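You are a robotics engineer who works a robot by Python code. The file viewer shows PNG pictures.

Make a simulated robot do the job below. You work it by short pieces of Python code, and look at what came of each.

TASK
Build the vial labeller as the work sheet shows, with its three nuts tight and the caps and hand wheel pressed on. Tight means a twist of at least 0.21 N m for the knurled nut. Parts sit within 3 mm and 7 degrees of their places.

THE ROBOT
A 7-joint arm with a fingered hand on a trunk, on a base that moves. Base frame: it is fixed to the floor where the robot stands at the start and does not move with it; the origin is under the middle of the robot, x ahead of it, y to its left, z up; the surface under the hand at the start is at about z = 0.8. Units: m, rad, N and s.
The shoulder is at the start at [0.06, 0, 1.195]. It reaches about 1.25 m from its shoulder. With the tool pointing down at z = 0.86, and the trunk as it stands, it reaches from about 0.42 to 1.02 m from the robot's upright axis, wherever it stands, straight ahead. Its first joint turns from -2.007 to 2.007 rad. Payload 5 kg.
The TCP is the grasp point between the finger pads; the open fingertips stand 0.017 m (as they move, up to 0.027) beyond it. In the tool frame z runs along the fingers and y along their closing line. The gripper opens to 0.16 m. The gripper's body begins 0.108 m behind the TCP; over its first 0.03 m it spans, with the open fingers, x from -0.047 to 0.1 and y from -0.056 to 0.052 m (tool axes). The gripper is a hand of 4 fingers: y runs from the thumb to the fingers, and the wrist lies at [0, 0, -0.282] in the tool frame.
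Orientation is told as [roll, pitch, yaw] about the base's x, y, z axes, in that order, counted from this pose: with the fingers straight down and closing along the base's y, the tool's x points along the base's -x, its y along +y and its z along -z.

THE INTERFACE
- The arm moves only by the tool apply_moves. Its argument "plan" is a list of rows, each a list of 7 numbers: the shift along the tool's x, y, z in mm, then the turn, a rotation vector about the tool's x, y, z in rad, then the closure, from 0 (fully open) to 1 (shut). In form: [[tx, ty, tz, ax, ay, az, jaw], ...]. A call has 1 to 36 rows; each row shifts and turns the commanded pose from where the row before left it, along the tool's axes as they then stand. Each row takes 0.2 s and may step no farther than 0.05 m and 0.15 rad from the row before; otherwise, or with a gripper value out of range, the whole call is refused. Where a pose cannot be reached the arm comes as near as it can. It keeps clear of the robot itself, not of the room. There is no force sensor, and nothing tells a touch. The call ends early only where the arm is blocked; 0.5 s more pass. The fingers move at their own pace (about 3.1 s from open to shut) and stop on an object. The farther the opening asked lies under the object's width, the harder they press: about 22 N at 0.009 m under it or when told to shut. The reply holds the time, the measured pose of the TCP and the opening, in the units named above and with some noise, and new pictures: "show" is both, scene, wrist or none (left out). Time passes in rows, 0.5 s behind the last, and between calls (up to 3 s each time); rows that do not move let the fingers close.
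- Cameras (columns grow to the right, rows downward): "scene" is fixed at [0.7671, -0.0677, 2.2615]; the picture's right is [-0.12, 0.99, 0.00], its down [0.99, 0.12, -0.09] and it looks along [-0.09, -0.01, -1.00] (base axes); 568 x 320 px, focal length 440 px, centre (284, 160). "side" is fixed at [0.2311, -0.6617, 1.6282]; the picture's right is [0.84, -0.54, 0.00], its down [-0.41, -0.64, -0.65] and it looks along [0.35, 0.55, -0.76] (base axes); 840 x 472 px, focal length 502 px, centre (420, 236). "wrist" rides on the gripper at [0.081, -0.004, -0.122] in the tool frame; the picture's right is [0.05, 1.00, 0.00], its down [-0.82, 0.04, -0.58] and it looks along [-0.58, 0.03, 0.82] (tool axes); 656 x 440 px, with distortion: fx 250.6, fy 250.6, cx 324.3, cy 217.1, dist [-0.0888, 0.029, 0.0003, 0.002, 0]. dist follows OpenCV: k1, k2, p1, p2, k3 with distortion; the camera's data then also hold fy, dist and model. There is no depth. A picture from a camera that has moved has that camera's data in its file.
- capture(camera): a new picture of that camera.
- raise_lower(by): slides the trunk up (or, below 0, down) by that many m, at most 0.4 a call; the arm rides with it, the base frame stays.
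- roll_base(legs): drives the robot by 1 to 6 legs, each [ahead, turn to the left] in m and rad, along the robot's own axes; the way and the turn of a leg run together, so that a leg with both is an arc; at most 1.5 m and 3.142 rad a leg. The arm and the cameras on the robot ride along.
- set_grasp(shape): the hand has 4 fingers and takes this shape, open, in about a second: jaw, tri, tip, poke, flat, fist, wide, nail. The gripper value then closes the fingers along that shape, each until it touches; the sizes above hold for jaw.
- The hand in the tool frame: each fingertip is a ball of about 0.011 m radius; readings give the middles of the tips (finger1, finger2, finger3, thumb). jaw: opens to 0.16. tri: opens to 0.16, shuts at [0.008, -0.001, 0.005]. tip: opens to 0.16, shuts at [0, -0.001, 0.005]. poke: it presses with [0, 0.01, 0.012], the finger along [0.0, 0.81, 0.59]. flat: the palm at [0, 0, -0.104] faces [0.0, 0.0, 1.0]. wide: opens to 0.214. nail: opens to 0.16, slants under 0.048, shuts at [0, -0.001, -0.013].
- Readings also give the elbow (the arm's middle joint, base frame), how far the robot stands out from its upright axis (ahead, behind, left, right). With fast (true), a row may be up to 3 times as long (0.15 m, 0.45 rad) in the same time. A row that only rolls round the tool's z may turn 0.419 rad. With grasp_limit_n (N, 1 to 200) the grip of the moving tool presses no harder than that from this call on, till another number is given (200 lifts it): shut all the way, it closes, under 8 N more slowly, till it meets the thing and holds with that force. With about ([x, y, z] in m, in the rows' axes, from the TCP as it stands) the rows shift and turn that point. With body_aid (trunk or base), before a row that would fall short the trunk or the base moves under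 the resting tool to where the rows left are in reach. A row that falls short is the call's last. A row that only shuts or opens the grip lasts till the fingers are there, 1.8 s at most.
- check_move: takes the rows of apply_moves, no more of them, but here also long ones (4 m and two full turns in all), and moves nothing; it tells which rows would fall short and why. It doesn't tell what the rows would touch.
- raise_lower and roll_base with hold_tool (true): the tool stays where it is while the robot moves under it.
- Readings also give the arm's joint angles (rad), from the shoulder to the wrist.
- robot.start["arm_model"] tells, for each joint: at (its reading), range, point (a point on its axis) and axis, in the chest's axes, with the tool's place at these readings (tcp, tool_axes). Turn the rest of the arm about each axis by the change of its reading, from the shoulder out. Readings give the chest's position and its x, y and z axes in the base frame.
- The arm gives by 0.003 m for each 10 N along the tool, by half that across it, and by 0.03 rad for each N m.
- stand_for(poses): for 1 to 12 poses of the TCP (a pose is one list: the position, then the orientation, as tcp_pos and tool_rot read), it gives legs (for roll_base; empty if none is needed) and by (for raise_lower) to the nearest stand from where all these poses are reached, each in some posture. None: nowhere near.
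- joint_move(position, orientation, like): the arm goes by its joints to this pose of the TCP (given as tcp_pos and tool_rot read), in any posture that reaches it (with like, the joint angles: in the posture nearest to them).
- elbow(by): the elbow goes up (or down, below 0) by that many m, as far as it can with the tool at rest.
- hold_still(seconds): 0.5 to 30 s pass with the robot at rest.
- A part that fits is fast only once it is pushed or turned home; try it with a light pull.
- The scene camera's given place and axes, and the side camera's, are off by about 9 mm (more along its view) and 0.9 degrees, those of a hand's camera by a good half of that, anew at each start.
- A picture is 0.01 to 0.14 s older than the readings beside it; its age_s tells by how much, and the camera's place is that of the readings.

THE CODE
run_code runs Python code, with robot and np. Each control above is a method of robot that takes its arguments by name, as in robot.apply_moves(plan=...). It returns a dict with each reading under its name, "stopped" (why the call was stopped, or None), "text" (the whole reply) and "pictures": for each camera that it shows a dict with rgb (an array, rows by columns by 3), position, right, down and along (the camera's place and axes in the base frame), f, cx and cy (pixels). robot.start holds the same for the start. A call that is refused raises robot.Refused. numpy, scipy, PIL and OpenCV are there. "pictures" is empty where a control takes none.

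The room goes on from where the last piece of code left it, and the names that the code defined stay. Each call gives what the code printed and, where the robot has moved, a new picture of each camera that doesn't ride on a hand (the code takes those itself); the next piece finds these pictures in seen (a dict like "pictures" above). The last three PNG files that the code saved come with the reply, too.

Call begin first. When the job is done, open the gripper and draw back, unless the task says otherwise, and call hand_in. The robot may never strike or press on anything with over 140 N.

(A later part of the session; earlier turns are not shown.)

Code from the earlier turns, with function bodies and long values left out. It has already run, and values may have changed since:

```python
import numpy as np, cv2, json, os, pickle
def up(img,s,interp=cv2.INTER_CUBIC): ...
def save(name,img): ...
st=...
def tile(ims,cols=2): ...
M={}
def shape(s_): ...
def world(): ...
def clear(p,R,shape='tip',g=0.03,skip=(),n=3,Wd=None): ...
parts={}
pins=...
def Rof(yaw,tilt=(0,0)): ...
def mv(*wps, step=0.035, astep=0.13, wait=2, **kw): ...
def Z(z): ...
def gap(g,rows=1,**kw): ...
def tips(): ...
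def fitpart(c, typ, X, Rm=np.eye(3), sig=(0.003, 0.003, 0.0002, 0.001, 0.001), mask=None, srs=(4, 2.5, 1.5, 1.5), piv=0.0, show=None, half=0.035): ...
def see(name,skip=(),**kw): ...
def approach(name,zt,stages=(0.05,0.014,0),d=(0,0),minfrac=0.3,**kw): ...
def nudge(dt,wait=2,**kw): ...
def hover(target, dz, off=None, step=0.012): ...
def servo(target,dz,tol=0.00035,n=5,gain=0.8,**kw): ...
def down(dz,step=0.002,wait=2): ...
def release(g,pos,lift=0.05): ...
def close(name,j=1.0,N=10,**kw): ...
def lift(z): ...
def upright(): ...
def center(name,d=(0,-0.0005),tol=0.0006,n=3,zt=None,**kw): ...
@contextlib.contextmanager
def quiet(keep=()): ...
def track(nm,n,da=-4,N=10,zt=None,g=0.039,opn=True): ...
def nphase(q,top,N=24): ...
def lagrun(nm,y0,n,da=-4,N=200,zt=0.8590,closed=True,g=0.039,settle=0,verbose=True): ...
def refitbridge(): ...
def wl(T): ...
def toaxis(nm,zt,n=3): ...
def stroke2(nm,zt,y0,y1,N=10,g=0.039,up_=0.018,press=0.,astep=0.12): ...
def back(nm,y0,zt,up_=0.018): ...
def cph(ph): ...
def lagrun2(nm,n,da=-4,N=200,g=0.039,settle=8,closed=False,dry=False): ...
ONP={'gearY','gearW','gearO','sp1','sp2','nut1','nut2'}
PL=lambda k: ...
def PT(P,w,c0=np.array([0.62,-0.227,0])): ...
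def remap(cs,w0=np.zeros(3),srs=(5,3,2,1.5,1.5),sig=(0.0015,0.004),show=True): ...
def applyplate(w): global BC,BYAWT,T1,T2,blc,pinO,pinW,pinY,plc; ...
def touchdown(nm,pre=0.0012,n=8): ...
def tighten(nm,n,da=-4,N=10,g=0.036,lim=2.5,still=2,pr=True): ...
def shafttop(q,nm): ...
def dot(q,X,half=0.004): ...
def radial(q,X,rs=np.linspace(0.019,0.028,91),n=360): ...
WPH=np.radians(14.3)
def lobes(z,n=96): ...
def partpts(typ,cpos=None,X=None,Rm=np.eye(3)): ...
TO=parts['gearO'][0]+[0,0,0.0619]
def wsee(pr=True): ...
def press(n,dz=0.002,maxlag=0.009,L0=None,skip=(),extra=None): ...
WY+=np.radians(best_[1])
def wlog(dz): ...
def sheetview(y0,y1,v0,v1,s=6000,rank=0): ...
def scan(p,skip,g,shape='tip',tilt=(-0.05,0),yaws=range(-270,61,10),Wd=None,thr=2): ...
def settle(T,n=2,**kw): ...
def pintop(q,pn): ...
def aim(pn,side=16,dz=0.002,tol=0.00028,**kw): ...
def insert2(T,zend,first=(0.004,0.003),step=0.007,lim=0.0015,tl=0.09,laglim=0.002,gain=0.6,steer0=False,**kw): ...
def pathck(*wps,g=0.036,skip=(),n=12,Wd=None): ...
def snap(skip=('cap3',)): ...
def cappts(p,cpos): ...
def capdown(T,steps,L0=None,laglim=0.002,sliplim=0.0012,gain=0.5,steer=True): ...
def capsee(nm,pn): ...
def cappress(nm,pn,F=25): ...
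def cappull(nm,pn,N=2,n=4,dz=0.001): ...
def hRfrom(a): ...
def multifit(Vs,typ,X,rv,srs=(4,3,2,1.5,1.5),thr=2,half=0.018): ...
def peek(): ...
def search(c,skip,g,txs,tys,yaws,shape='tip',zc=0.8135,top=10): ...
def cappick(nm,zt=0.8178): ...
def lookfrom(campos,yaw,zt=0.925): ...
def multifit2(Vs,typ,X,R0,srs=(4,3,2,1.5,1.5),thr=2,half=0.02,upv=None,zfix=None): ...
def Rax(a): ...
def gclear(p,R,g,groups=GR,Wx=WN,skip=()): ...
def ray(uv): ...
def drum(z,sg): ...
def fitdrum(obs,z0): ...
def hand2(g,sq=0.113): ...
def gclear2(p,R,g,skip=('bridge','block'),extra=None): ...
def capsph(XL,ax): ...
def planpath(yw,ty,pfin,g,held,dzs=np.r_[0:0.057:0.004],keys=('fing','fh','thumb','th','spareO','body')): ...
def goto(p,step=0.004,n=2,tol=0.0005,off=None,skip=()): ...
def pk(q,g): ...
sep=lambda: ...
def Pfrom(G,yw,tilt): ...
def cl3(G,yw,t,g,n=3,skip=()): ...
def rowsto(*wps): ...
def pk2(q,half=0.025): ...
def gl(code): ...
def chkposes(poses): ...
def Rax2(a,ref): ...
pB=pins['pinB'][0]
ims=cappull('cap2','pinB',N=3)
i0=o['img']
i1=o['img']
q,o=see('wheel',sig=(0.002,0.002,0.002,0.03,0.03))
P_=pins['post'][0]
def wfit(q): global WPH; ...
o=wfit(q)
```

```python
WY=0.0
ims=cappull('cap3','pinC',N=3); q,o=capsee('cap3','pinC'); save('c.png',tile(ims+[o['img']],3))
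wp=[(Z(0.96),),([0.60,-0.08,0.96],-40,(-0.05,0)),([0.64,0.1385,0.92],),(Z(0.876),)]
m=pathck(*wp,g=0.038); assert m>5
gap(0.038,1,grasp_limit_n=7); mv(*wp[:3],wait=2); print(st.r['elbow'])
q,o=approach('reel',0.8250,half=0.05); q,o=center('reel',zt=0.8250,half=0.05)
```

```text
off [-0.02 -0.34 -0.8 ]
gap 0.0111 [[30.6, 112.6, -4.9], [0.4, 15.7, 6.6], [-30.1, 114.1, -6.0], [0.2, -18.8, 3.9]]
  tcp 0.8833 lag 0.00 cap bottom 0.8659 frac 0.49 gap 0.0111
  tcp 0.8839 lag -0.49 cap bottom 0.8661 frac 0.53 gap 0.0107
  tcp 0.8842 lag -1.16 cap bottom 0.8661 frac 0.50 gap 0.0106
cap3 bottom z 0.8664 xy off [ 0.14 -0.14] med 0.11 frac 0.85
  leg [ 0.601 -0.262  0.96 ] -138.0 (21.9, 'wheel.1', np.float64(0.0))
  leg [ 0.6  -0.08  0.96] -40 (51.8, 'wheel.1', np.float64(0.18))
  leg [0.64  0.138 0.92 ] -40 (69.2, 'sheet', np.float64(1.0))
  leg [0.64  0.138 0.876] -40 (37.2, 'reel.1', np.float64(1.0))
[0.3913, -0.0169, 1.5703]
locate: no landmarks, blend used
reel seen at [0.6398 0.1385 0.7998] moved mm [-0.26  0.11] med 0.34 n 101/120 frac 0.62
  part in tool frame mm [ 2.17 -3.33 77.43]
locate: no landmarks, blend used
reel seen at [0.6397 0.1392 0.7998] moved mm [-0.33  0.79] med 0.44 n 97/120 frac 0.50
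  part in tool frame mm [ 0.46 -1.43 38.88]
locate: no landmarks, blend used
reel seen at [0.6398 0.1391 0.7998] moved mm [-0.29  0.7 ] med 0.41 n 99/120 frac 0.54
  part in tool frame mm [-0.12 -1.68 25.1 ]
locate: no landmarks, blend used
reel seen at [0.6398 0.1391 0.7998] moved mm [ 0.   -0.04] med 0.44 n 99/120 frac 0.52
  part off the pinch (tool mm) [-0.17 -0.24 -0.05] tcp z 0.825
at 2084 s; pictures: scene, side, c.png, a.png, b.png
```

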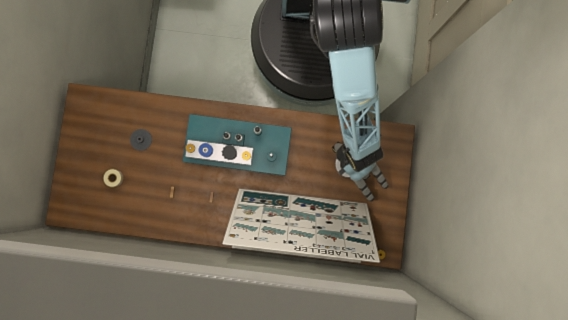

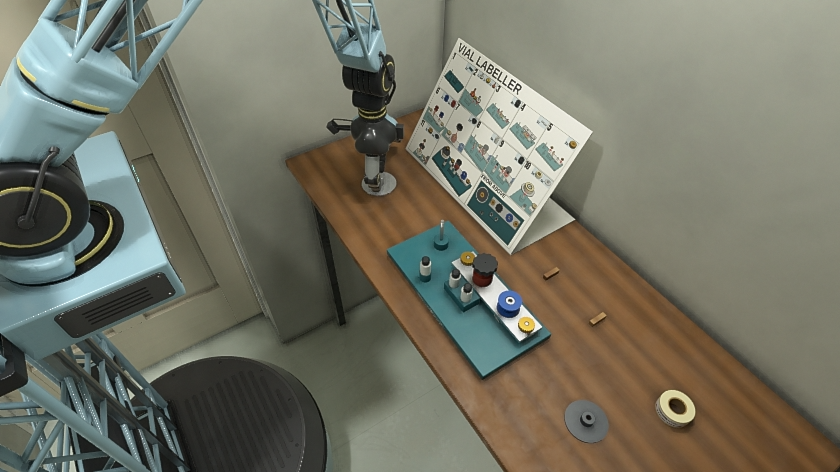

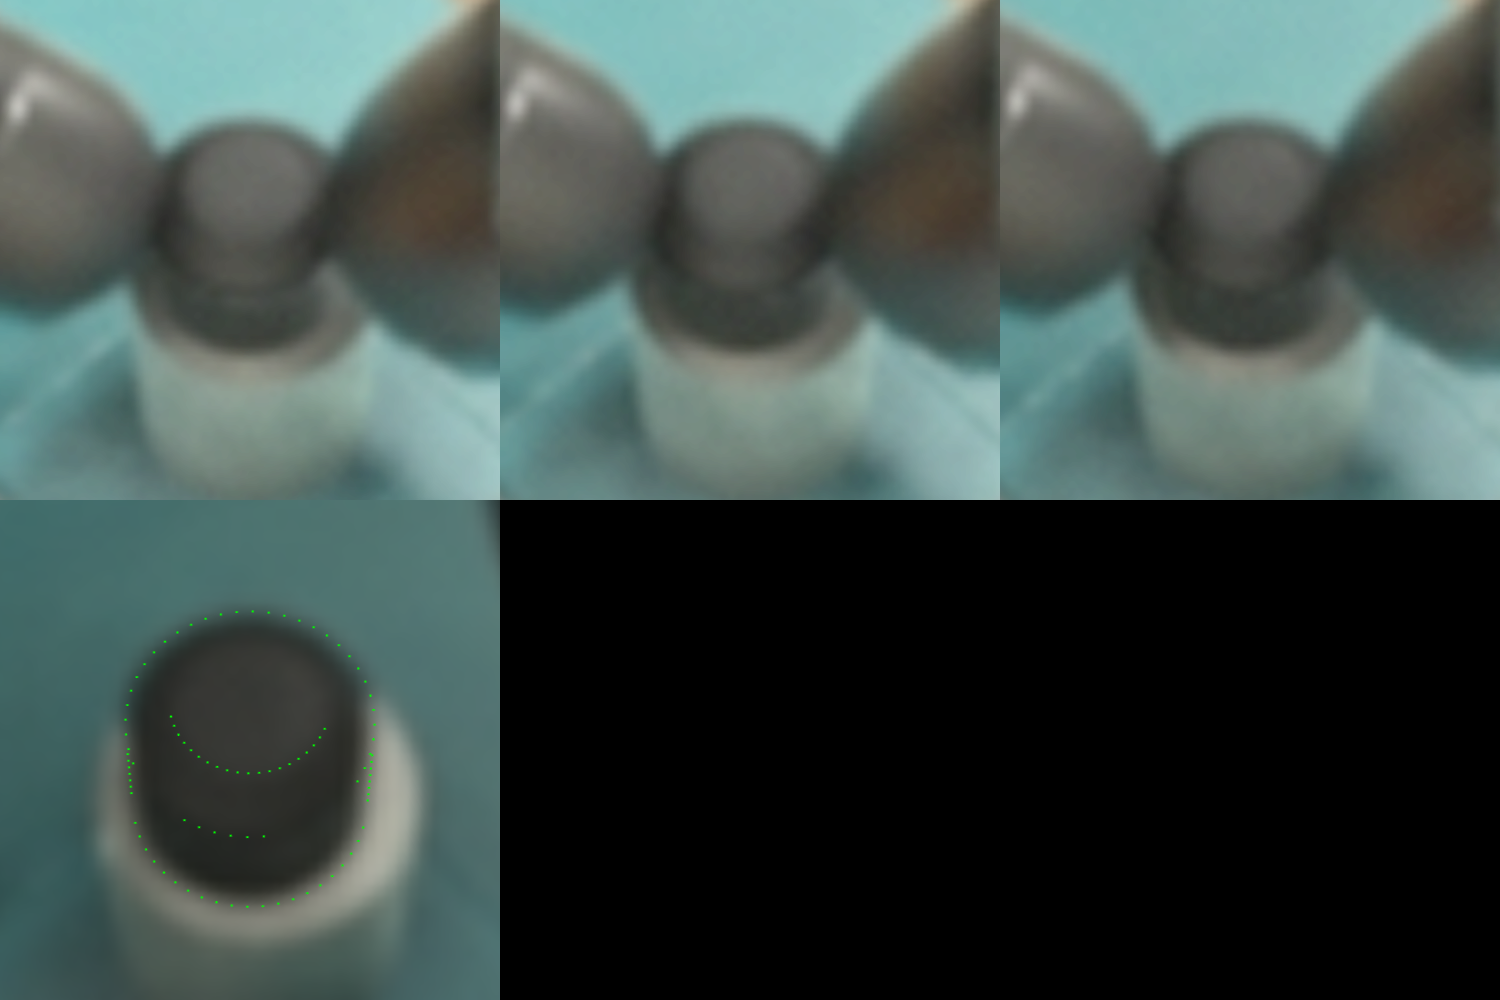

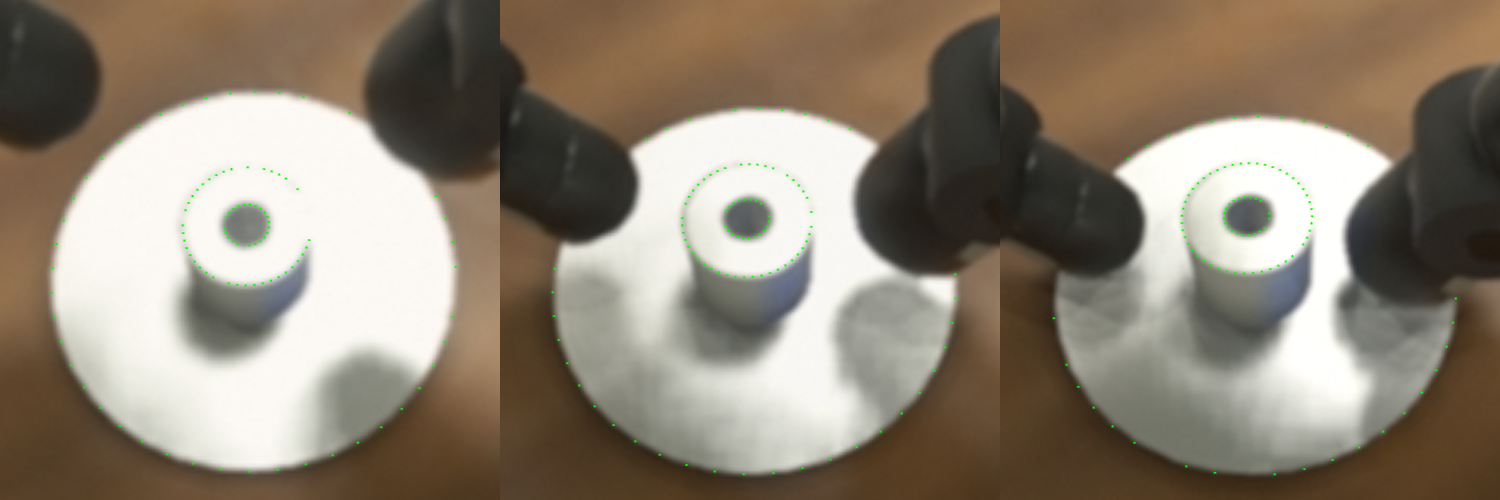

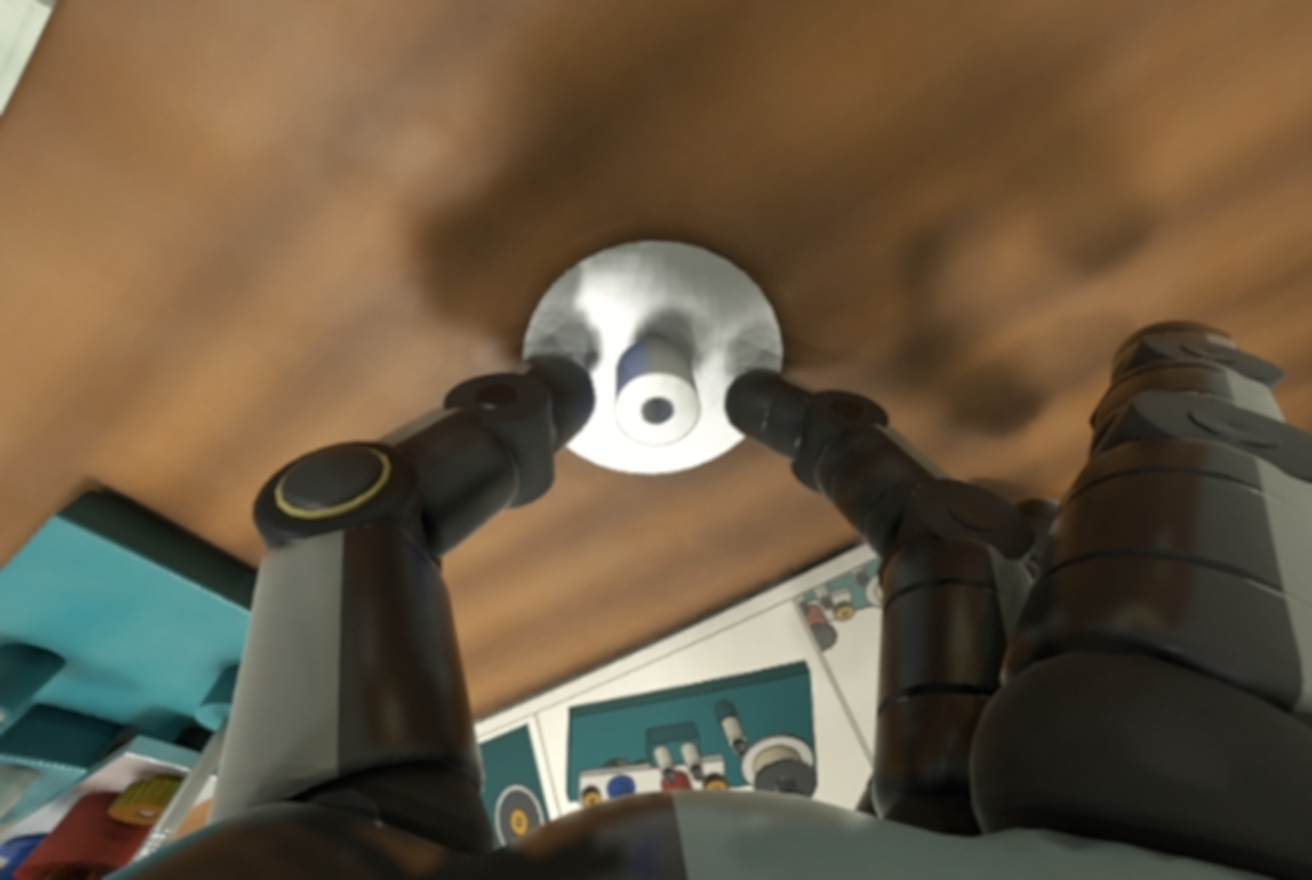

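```python
q,o=close('reel',1.0,9,half=0.05)
q,o=lift(0.90); st.hX=o['tX']; st.hR=o['tR']; print(st.hX,upright(),sep()); i0=o['img']
assert sep()>0.034
P_=pins['post'][0]; YR=-65
side=np.r_[(Rof(np.radians(YR))@[-0.065,0,0])[:2],0]
wp=[(Z(0.945),),(np.r_[P_[:2],0.945]+side,YR,upright())]
m=pathck(*wp,g=0.024); assert m>5
mv(*wp,wait=3,step=0.025); T=P_.copy(); q,o=settle(T); print(M['post'])
op=pintop(q,'post'); save('a.png',tile([i0,o['img'],op['img']],3)); save('b.png',up(q['rgb'],2))
```

```text
gap 0.0216 [[30.0, 103.4, 0.7], [0.4, 21.3, 5.9], [-29.9, 103.3, 1.3], [-0.6, -20.9, 3.9]]
locate: no landmarks, blend used
reel seen at [0.6411 0.1403 0.7999] moved mm [1.29 1.21] med 0.43 n 75/120 frac 0.42
  part in tool [-0.48  0.12 24.73]
gap 0.0212 [[29.5, 97.2, 4.1], [0.4, 21.3, 5.9], [-29.8, 94.9, 4.7], [-0.6, -20.9, 3.9]]
locate: no landmarks, blend used
held: bottom in tool mm [-0.39 -0.33 25.49] axis(world) [0.014 0.006] sd [0.13 0.1  0.24 4.84 4.34] med 0.32 frac 0.53
[-0.0004 -0.0003  0.0255] [-0.0614 -0.0074] 0.0422
  leg [0.639 0.141 0.945] -40.0 (60.4, 'sheet', np.float64(0.0))
  leg [ 0.675 -0.174  0.945] -65 (33.0, 'sheet', np.float64(1.0))
held: bottom in tool mm [-0.28 -0.27 25.16] axis(world) [ 0.003 -0.009] sd [0.11 0.12 0.23 4.43 5.38] med 0.34 frac 0.57
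held: bottom in tool mm [-0.21 -0.29 25.01] axis(world) [ 0.004 -0.009] sd [0.11 0.12 0.23 4.52 5.61] med 0.31 frac 0.59
upright [-0.0607 -0.0125] tilt now [-0.0614 -0.0074] world axis [ 0.0035 -0.0094]
(array([ 0.6464, -0.1089,  0.8939]), array([0.003]))
post top off mm [ 0.4  -0.05] n 22 / 32 med 0.41
at 2092 s; pictures: scene, side, a.png, b.png
```

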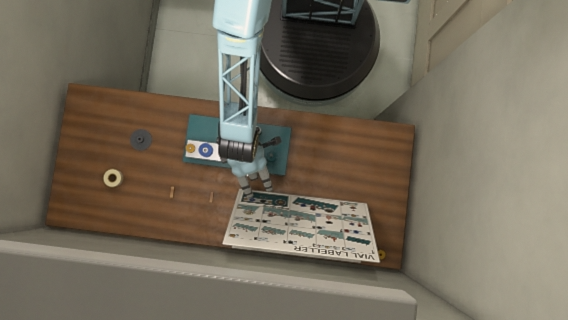

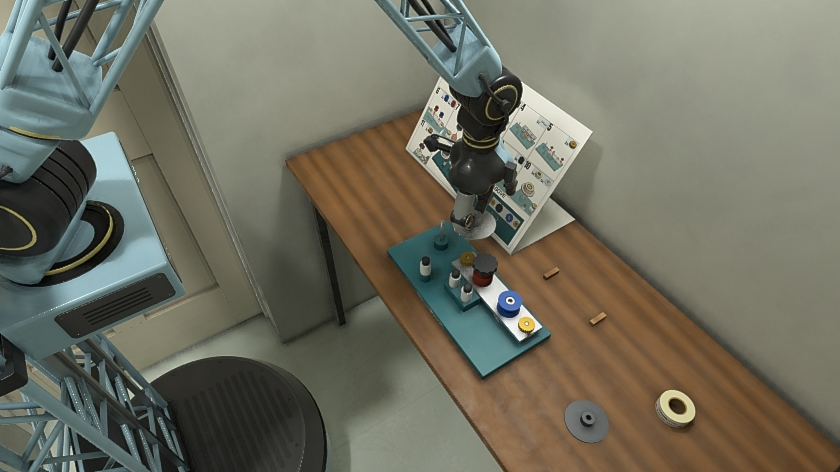

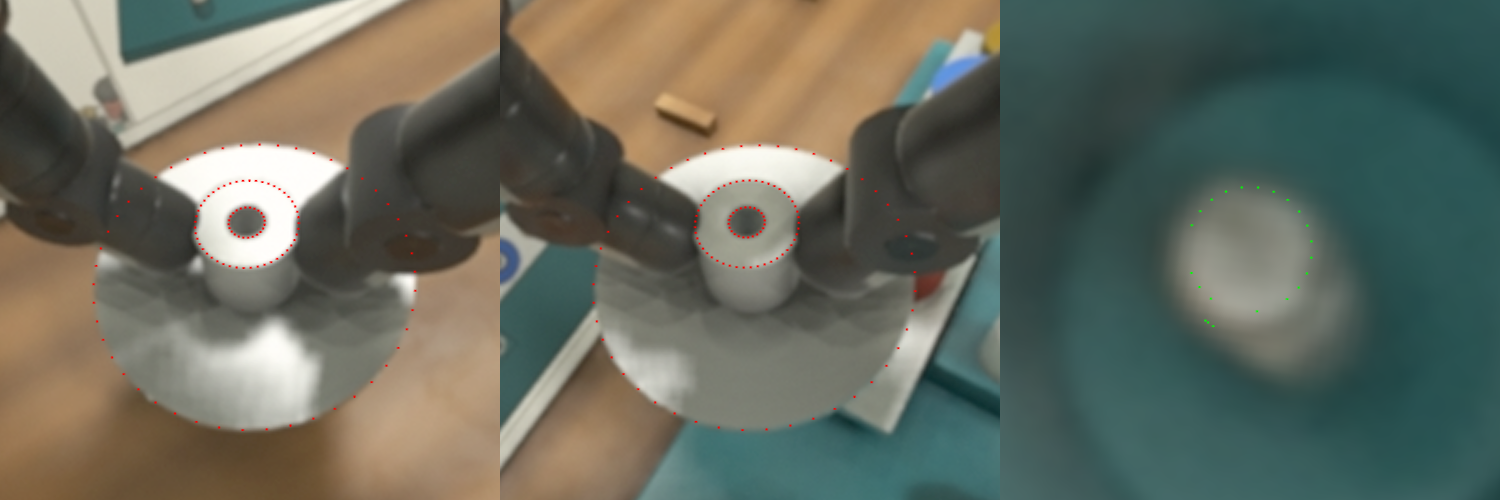

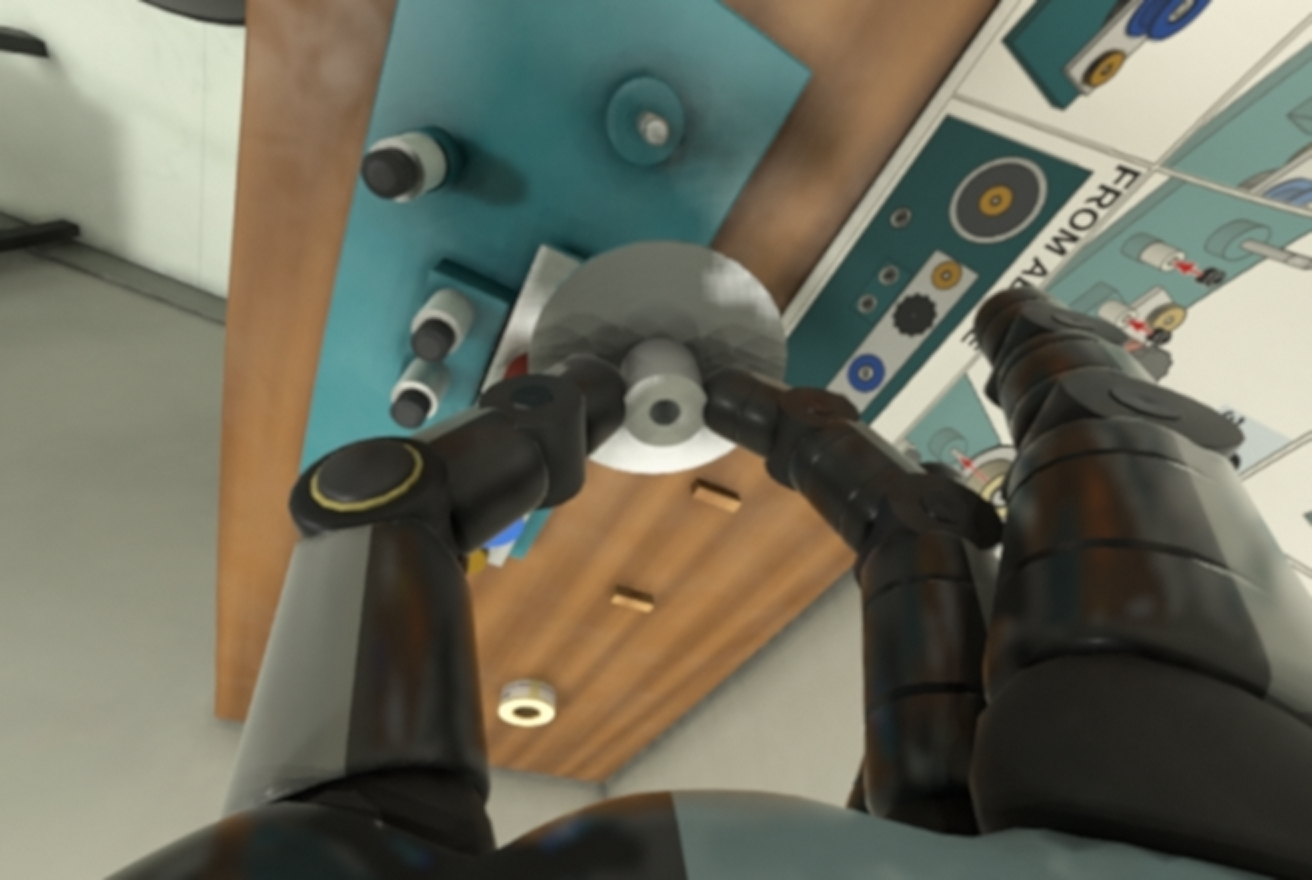

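```python
T=P_+[0.0002,0,0]; off=q['P']-st.p; mv((st.p,None,upright()),wait=0); hover(T,0.02,off); hover(T,0.008,off)
with quiet(('>>','locate')): q,o=servo(T,0.002,n=8,tol=0.0003,gain=0.65)
save('b.png',up(q['rgb'],2))
ok,q,o=insert2(T,0.8365,first=(0.0035,0.003,0.004),step=0.008); print(ok)
```

```text
locate: n 124 med px 0.22 true-cmd mm [ 1.53 -1.65  1.63] rot [-6.   1.2  4.9] vs blend [ 0.08 -0.87  0.25] sd [0.23 0.26 0.31]
  >> bottom - target mm [-1.32 -1.07  7.27]
locate: n 135 med px 0.27 true-cmd mm [ 1.82 -1.34  0.99] rot [-6.3  0.9  5.3] vs blend [ 0.3  -0.98 -0.27] sd [0.22 0.25 0.28]
  >> bottom - target mm [-0.44 -0.24  3.26]
locate: n 122 med px 0.20 true-cmd mm [ 1.81 -1.71  1.71] rot [-6.2  0.9  3.9] vs blend [ 0.04 -0.83 -0.42] sd [0.23 0.25 0.3 ]
  >> bottom - target mm [-0.07 -0.46  3.07]
locate: n 130 med px 0.23 true-cmd mm [ 1.75 -1.92  0.61] rot [-6.5  0.6  4.8] vs blend [ 0.56 -0.84  0.11] sd [0.22 0.24 0.29]
  >> bottom - target mm [-0.07 -0.32  1.26]
locate: n 129 med px 0.27 true-cmd mm [ 1.85 -2.03  1.17] rot [-6.6  0.8  5.3] vs blend [ 0.94 -1.03 -0.24] sd [0.22 0.25 0.29]
  >> bottom - target mm [-0.03 -0.21  2.4 ]
  bottom-target [ 0.17 -0.32 -1.02] z 0.8929 axis [-0.007  0.01 ] slip [-0.03  0.01  0.03] lag 0.17 frac 0.55 gap 0.0203
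  bottom-target [-0.17 -0.7  -3.96] z 0.8900 axis [-0.004  0.017] slip [-0.03 -0.14  0.04] lag 0.25 frac 0.55 gap 0.0203
  bottom-target [ 0.16  0.89 -7.19] z 0.8867 axis [0.006 0.003] slip [-0.04 -0.1  -0.02] lag 0.96 frac 0.55 gap 0.0202
  bottom-target [ -0.55  -0.48 -16.34] z 0.8776 axis [ 0.006 -0.001] slip [ 0.01 -0.14 -0.11] lag -0.28 frac 0.54 gap 0.0202
  bottom-target [ -0.32  -0.99 -22.92] z 0.8710 axis [0.007 0.01 ] slip [ 0.17 -0.34 -0.21] lag 1.05 frac 0.55 gap 0.02
  bottom-target [ -0.44  -0.74 -31.25] z 0.8627 axis [-0.004  0.033] slip [ 0.16 -0.25 -0.2 ] lag 0.72 frac 0.43 gap 0.0205
  bottom-target [  0.02   1.14 -38.4 ] z 0.8555 axis [0.001 0.02 ] slip [-0.05 -0.58 -0.29] lag 1.50 frac 0.44 gap 0.0205
  bottom-target [ -0.3   -0.82 -47.82] z 0.8461 axis [-0.02   0.018] slip [ 0.17 -0.87 -0.11] lag 0.27 frac 0.45 gap 0.0204
  bottom-target [ -0.03   1.03 -55.27] z 0.8387 axis [-0.027  0.014] slip [ 0.09 -0.92  0.19] lag 1.12 frac 0.47 gap 0.0204
  bottom-target [ -0.05  -0.83 -57.2 ] z 0.8367 axis [-0.003  0.   ] slip [ 0.06 -0.86 -0.12] lag 1.25 frac 0.47 gap 0.0205
True
at 2109 s; pictures: scene, side, b.png, a.png
```

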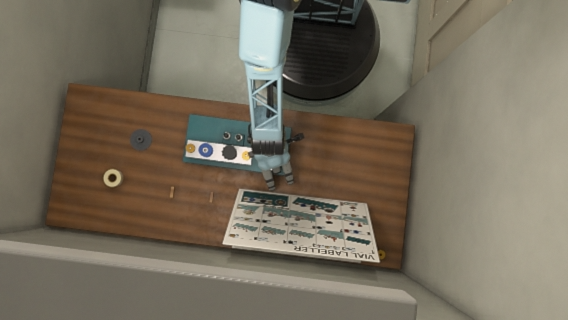

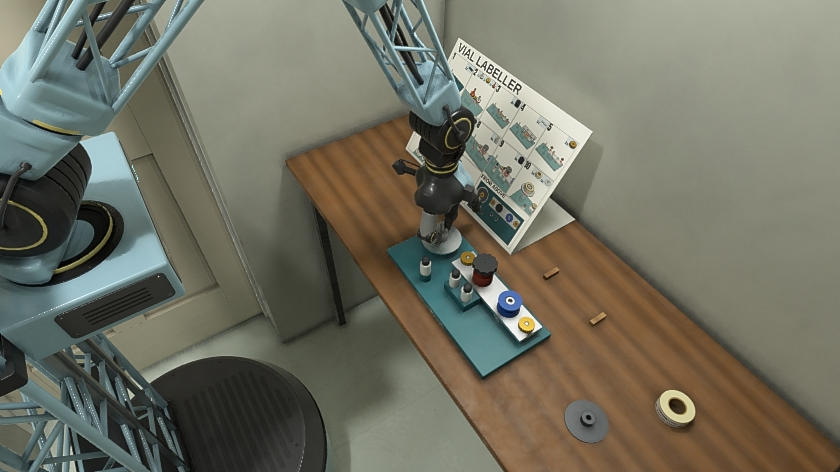

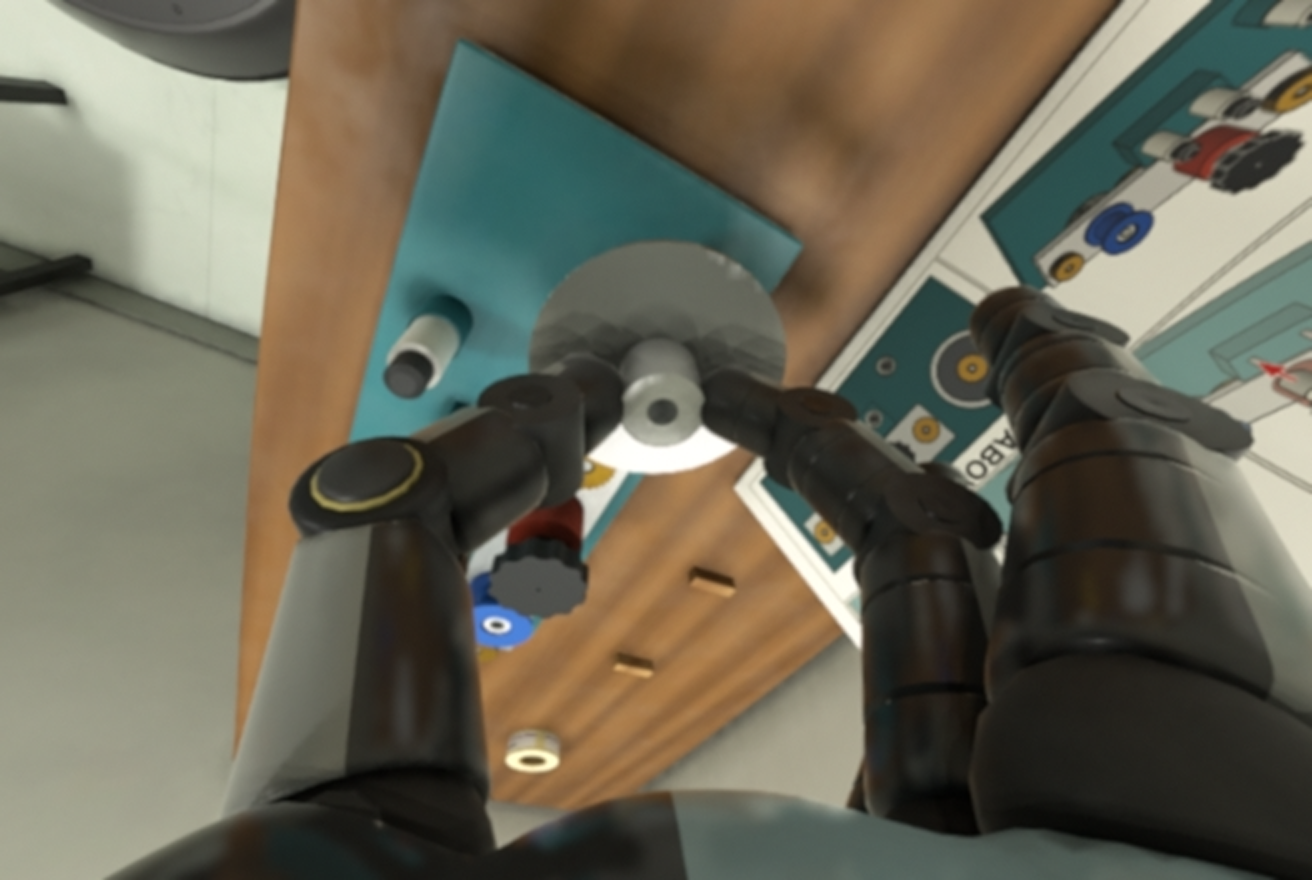

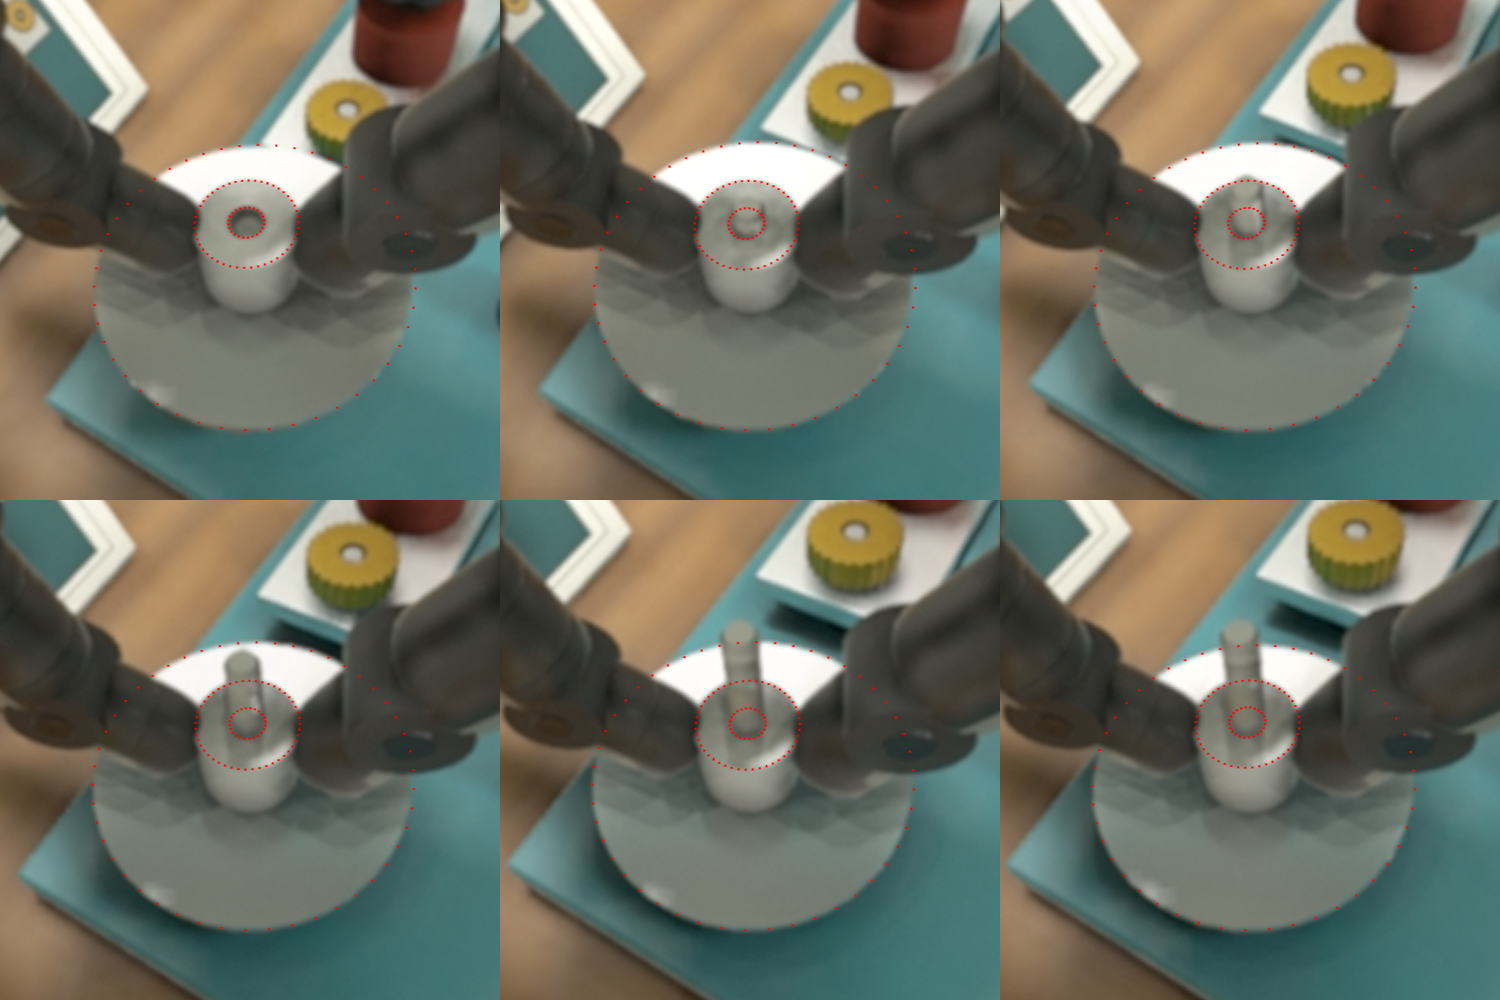

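```python
down(0.0007,wait=1); release(0.034,np.r_[P_[:2],0.8357],lift=0.075); ONP.add('reel')
q,o=see('reel',sig=(0.001,0.001,0.002,0.02,0.02),half=0.05); print(o['z']); save('a.png',o['img'])
print('roll pick'); scan([0.7784,-0.62,0.8235],('roll',),0.075,shape='jaw',thr=4)
```

```text
locate: n 205 med px 0.31 true-cmd mm [ 1.99 -1.42  1.56] rot [-5.3  0.4  2.9] vs blend [ 0.17 -0.53  0.25] sd [0.21 0.22 0.23]
reel seen at [ 0.6483 -0.1153  0.8368] moved mm [ 0.72 -0.35] med 0.27 n 100/120 frac 0.71
[ 0.0007 -0.0004  0.0011 -0.0173  0.0176]
(y0, y1, v0, v1, s=6000, rank=0)
roll pick
   [(-270, 5.0, 'table'), (-260, 5.0, 'table'), (-250, 5.0, 'table'), (-240, 5.0, 'table'), (-230, 5.0, 'table'), (-220, 5.0, 'table'), (-210, 5.0, 'table'), (-200, 5.0, 'table'), (-190, 5.0, 'table'), (-180, 5.0, 'table'), (-170, 5.0, 'table'), (-160, 5.0, 'table'), (-150, 5.0, 'table'), (-140, 5.0, 'table'), (-130, 5.0, 'table'), (-120, 5.0, 'table'), (-110, 5.0, 'table'), (-100, 5.0, 'table'), (-90, 5.0, 'table'), (-80, 5.0, 'table'), (-70, 5.0, 'table'), (-60, 5.0, 'table'), (-50, 5.0, 'table'), (-40, 5.0, 'table'), (-30, 5.0, 'table'), (-20, 5.0, 'table'), (-10, 5.0, 'table'), (0, 5.0, 'table'), (10, 5.0, 'table'), (20, 5.0, 'table'), (30, 5.0, 'table'), (40, 5.0, 'table'), (50, 5.0, 'table'), (60, 5.0, 'table')]
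at 2113 s; pictures: scene, side, a.png
```

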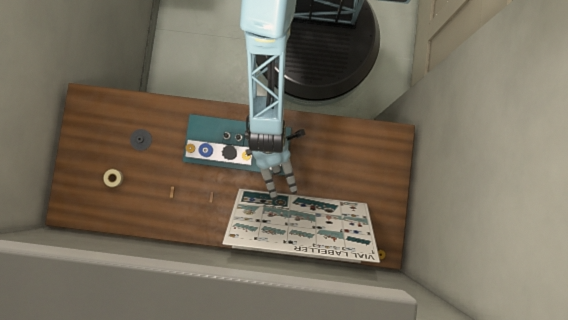

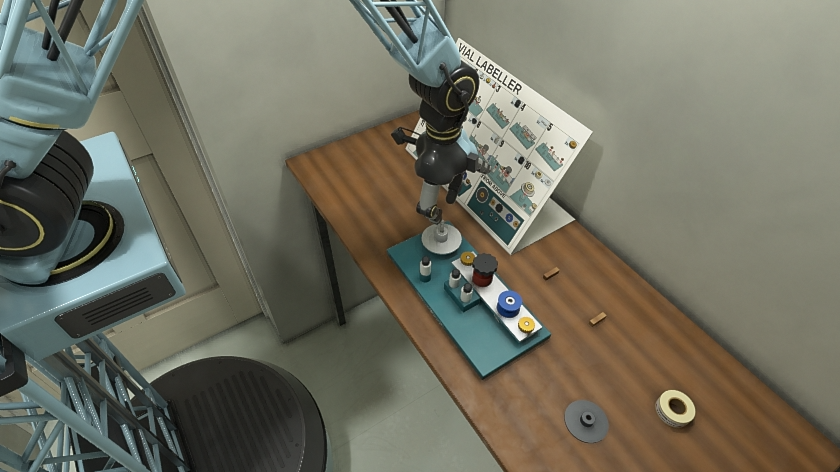

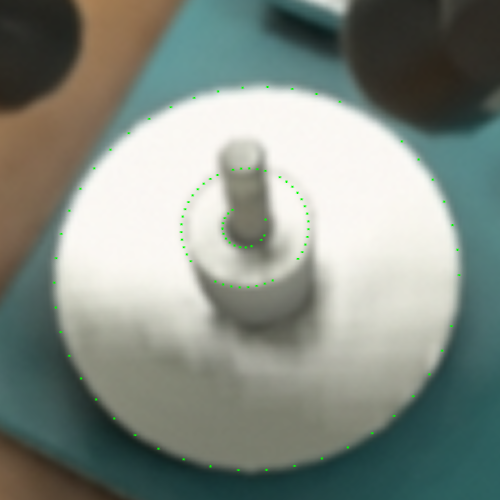

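```python
a1=sheetview(-0.212,-0.120,0.085,0.18,s=7000); a2=sheetview(0.120,0.214,0.0,0.10,s=7000); a3=sheetview(-0.04,0.13,0.0,0.10,s=7000)
h=min(a1.shape[0],a2.shape[0]); save('a.png',np.hstack([a1[:h],a2[:h]])); save('b.png',a3)
```

```text
4 1241
6 1126
6 1144
at 2113 s; pictures: a.png, b.png
```

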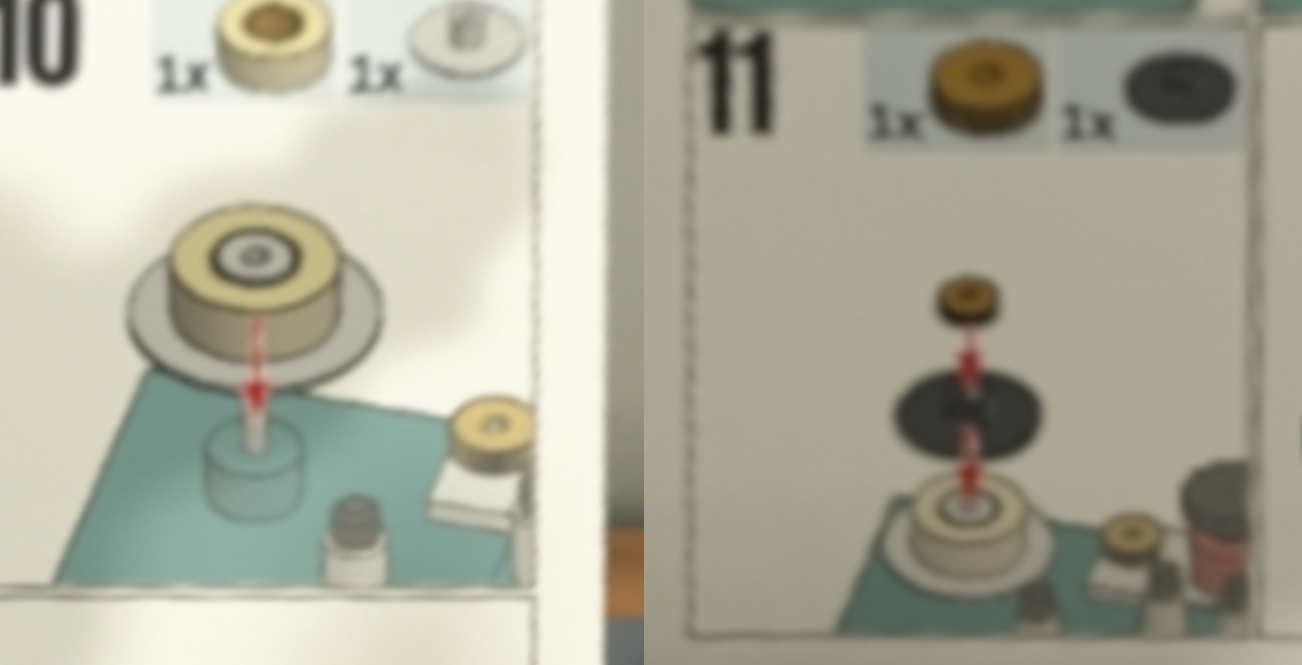

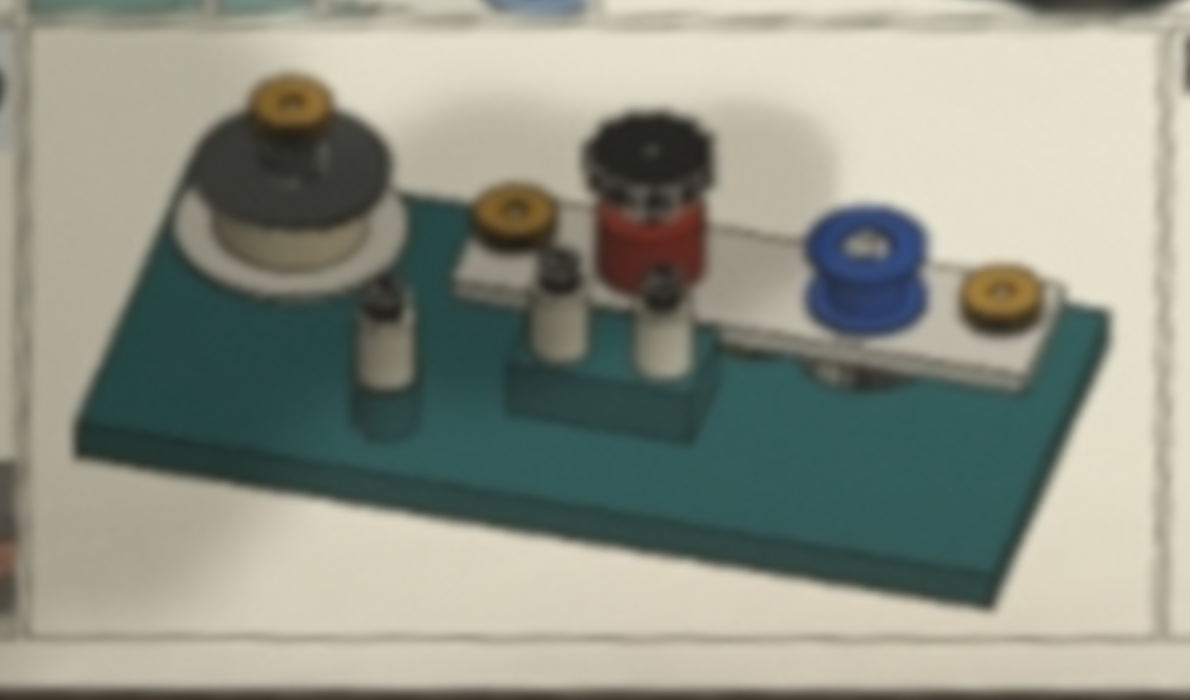

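```python
parts['reel']=(np.r_[P_[:2],0.8360],'reel')
mv((Z(0.97),),([0.66,-0.40,0.98],-90,(-0.03,0)),wait=0); shape('jaw'); gap(0.078,2,grasp_limit_n=10)
wp=[([0.7784,-0.62,0.93],),(Z(0.88),)]; m=pathck(*wp,g=0.078); assert m>5
mv(*wp,wait=2); print(st.r['elbow'])
q,o=approach('roll',0.8215,half=0.045); q,o=center('roll',zt=0.8212,half=0.045); print(tips())
```

```text
leg [ 0.778 -0.62   0.93 ] -90.0 (93.5, 'roll.0', np.float64(1.0))
  leg [ 0.778 -0.62   0.88 ] -90.0 (45.4, 'roll.0', np.float64(1.0))
[0.4259, -0.3394, 1.2675]
locate: n 61 med px 0.31 true-cmd mm [ 3.12 -1.38  0.99] rot [-1.4 -0.2 -0. ] vs blend [ 0.57 -0.36  0.26] sd [0.43 0.39 0.59]
roll seen at [ 0.7773 -0.6203  0.7999] moved mm [-1.09 -0.31] med 0.18 n 108/163 frac 0.64
  part in tool frame mm [ 1.18 -6.4  72.46]
locate: n 60 med px 0.15 true-cmd mm [2.45 0.27 1.67] rot [-0.7  1.1 -1.6] vs blend [0.47 0.76 0.46] sd [0.33 0.36 0.48]
roll seen at [ 0.7776 -0.6205  0.8001] moved mm [-0.83 -0.5 ] med 0.17 n 119/165 frac 0.70
  part in tool frame mm [-1.81 -0.12 36.09]
locate: n 50 med px 0.26 true-cmd mm [2.88 0.08 0.6 ] rot [-1.1  0.4 -0.5] vs blend [0.03 0.47 0.2 ] sd [0.36 0.36 0.49]
roll seen at [ 0.7769 -0.6204  0.7998] moved mm [-1.5  -0.38] med 0.21 n 131/165 frac 0.72
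  part in tool frame mm [ 0.33 -1.71 20.59]
locate: n 48 med px 0.19 true-cmd mm [3.05 0.13 0.8 ] rot [-1.   1.  -0.7] vs blend [0.2  0.53 0.41] sd [0.36 0.36 0.48]
roll seen at [ 0.7771 -0.6204  0.7999] moved mm [0.18 0.01] med 0.20 n 132/165 frac 0.73
  part off the pinch (tool mm) [ 0.26 -0.71 -0.59] tcp z 0.8206
[[30.2, 49.6, 5.4], [-0.5, 49.9, 5.6], [-30.3, 49.0, 6.1], [0.1, -52.2, 3.5]]
at 2126 s; pictures: scene, side, a.png, b.png
```

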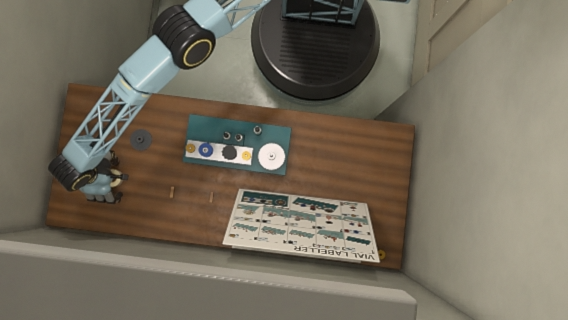

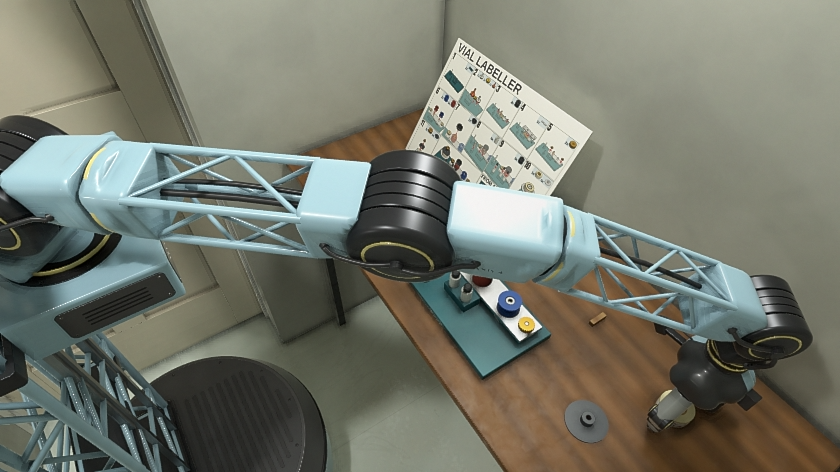

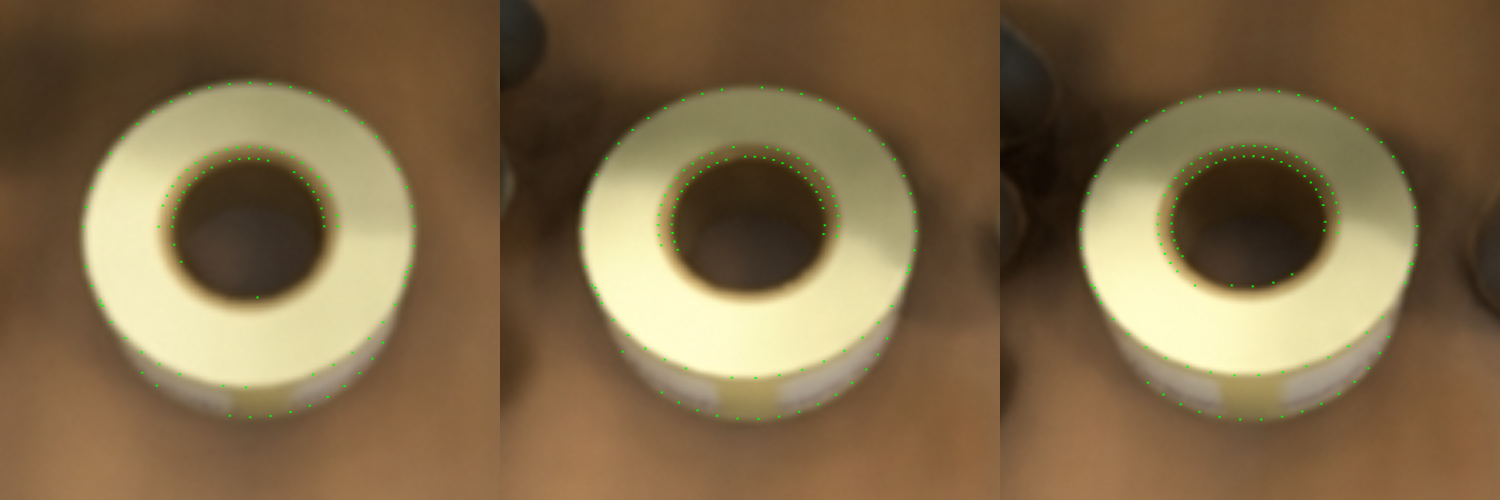

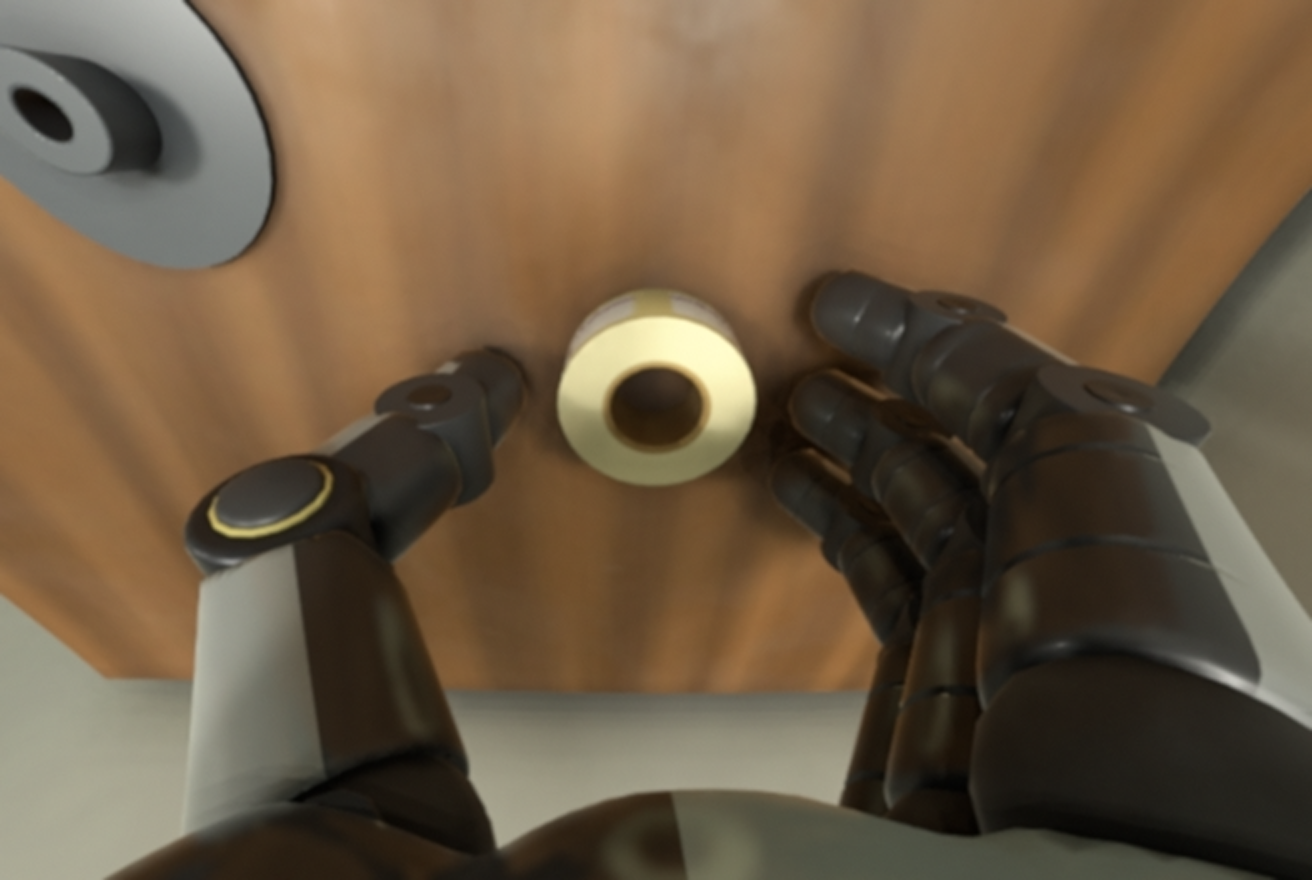

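```python
mv(st.p+[0,0,0.0012],wait=1)
q,o=close('roll',1.0,8,half=0.045)
q,o=lift(0.89); st.hX=o['tX']; st.hR=o['tR']; print(st.hX,upright(),sep()); i0=o['img']
assert sep()>0.065 and o['frac']>0.3
wp=[(Z(0.95),),([0.66,-0.35,0.96],-90,upright()),(np.r_[P_[:2],0.95],)]
m=pathck(*wp,g=0.056); assert m>5
mv(*wp,wait=3,step=0.025); T=np.r_[P_[:2],0.8615]; q,o=settle(T); save('a.png',tile([i0,o['img']],2)); save('b.png',up(q['rgb'],2))
```

```text
gap 0.0421 [[30.1, 23.2, 6.8], [-0.6, 38.1, 7.0], [-29.7, 18.4, 6.5], [0.2, -39.7, 2.8]]
locate: n 52 med px 0.18 true-cmd mm [ 2.4  -0.26  1.26] rot [-0.9  1.2 -0.7] vs blend [ 0.49 -0.05  0.5 ] sd [0.34 0.36 0.47]
roll seen at [ 0.7775 -0.6202  0.8   ] moved mm [0.63 0.15] med 0.21 n 107/165 frac 0.59
  part in tool [ 0.82 -0.62 22.25]
gap 0.0384 [[30.1, 20.3, 5.9], [-0.9, 34.2, 6.5], [-29.8, 12.9, 7.1], [0.1, -38.9, 4.1]]
locate: n 68 med px 0.30 true-cmd mm [3.41 0.17 1.01] rot [-1.4 -0.6 -1.1] vs blend [1.1  0.01 0.27] sd [0.43 0.4  0.6 ]
held: bottom in tool mm [ 2.23 -3.03 22.55] axis(world) [0.038 0.01 ] sd [0.06 0.12 0.22 6.27 8.84] med 0.17 frac 0.61
[ 0.0022 -0.003   0.0226] [-0.0687  0.0088] 0.0731
  leg [ 0.775 -0.621  0.95 ] -90.0 (72.8, 'table', np.float64(0.0))
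  leg [ 0.66 -0.35  0.96] -90 (72.5, 'wheel.1', np.float64(1.0))
  leg [ 0.648 -0.115  0.95 ] -90 (44.2, 'post', np.float64(0.91))
held: bottom in tool mm [ 2.05 -2.9  22.71] axis(world) [-0.009 -0.004] sd [0.06 0.13 0.23 7.17 9.06] med 0.21 frac 0.54
held: bottom in tool mm [ 2.   -2.89 22.77] axis(world) [-0.01  -0.003] sd [0.06 0.14 0.23 7.18 9.06] med 0.22 frac 0.54
upright [-0.0546  0.008 ] tilt now [-0.0687  0.0088] world axis [-0.0102 -0.0033]
at 2136 s; pictures: scene, side, a.png, b.png
```

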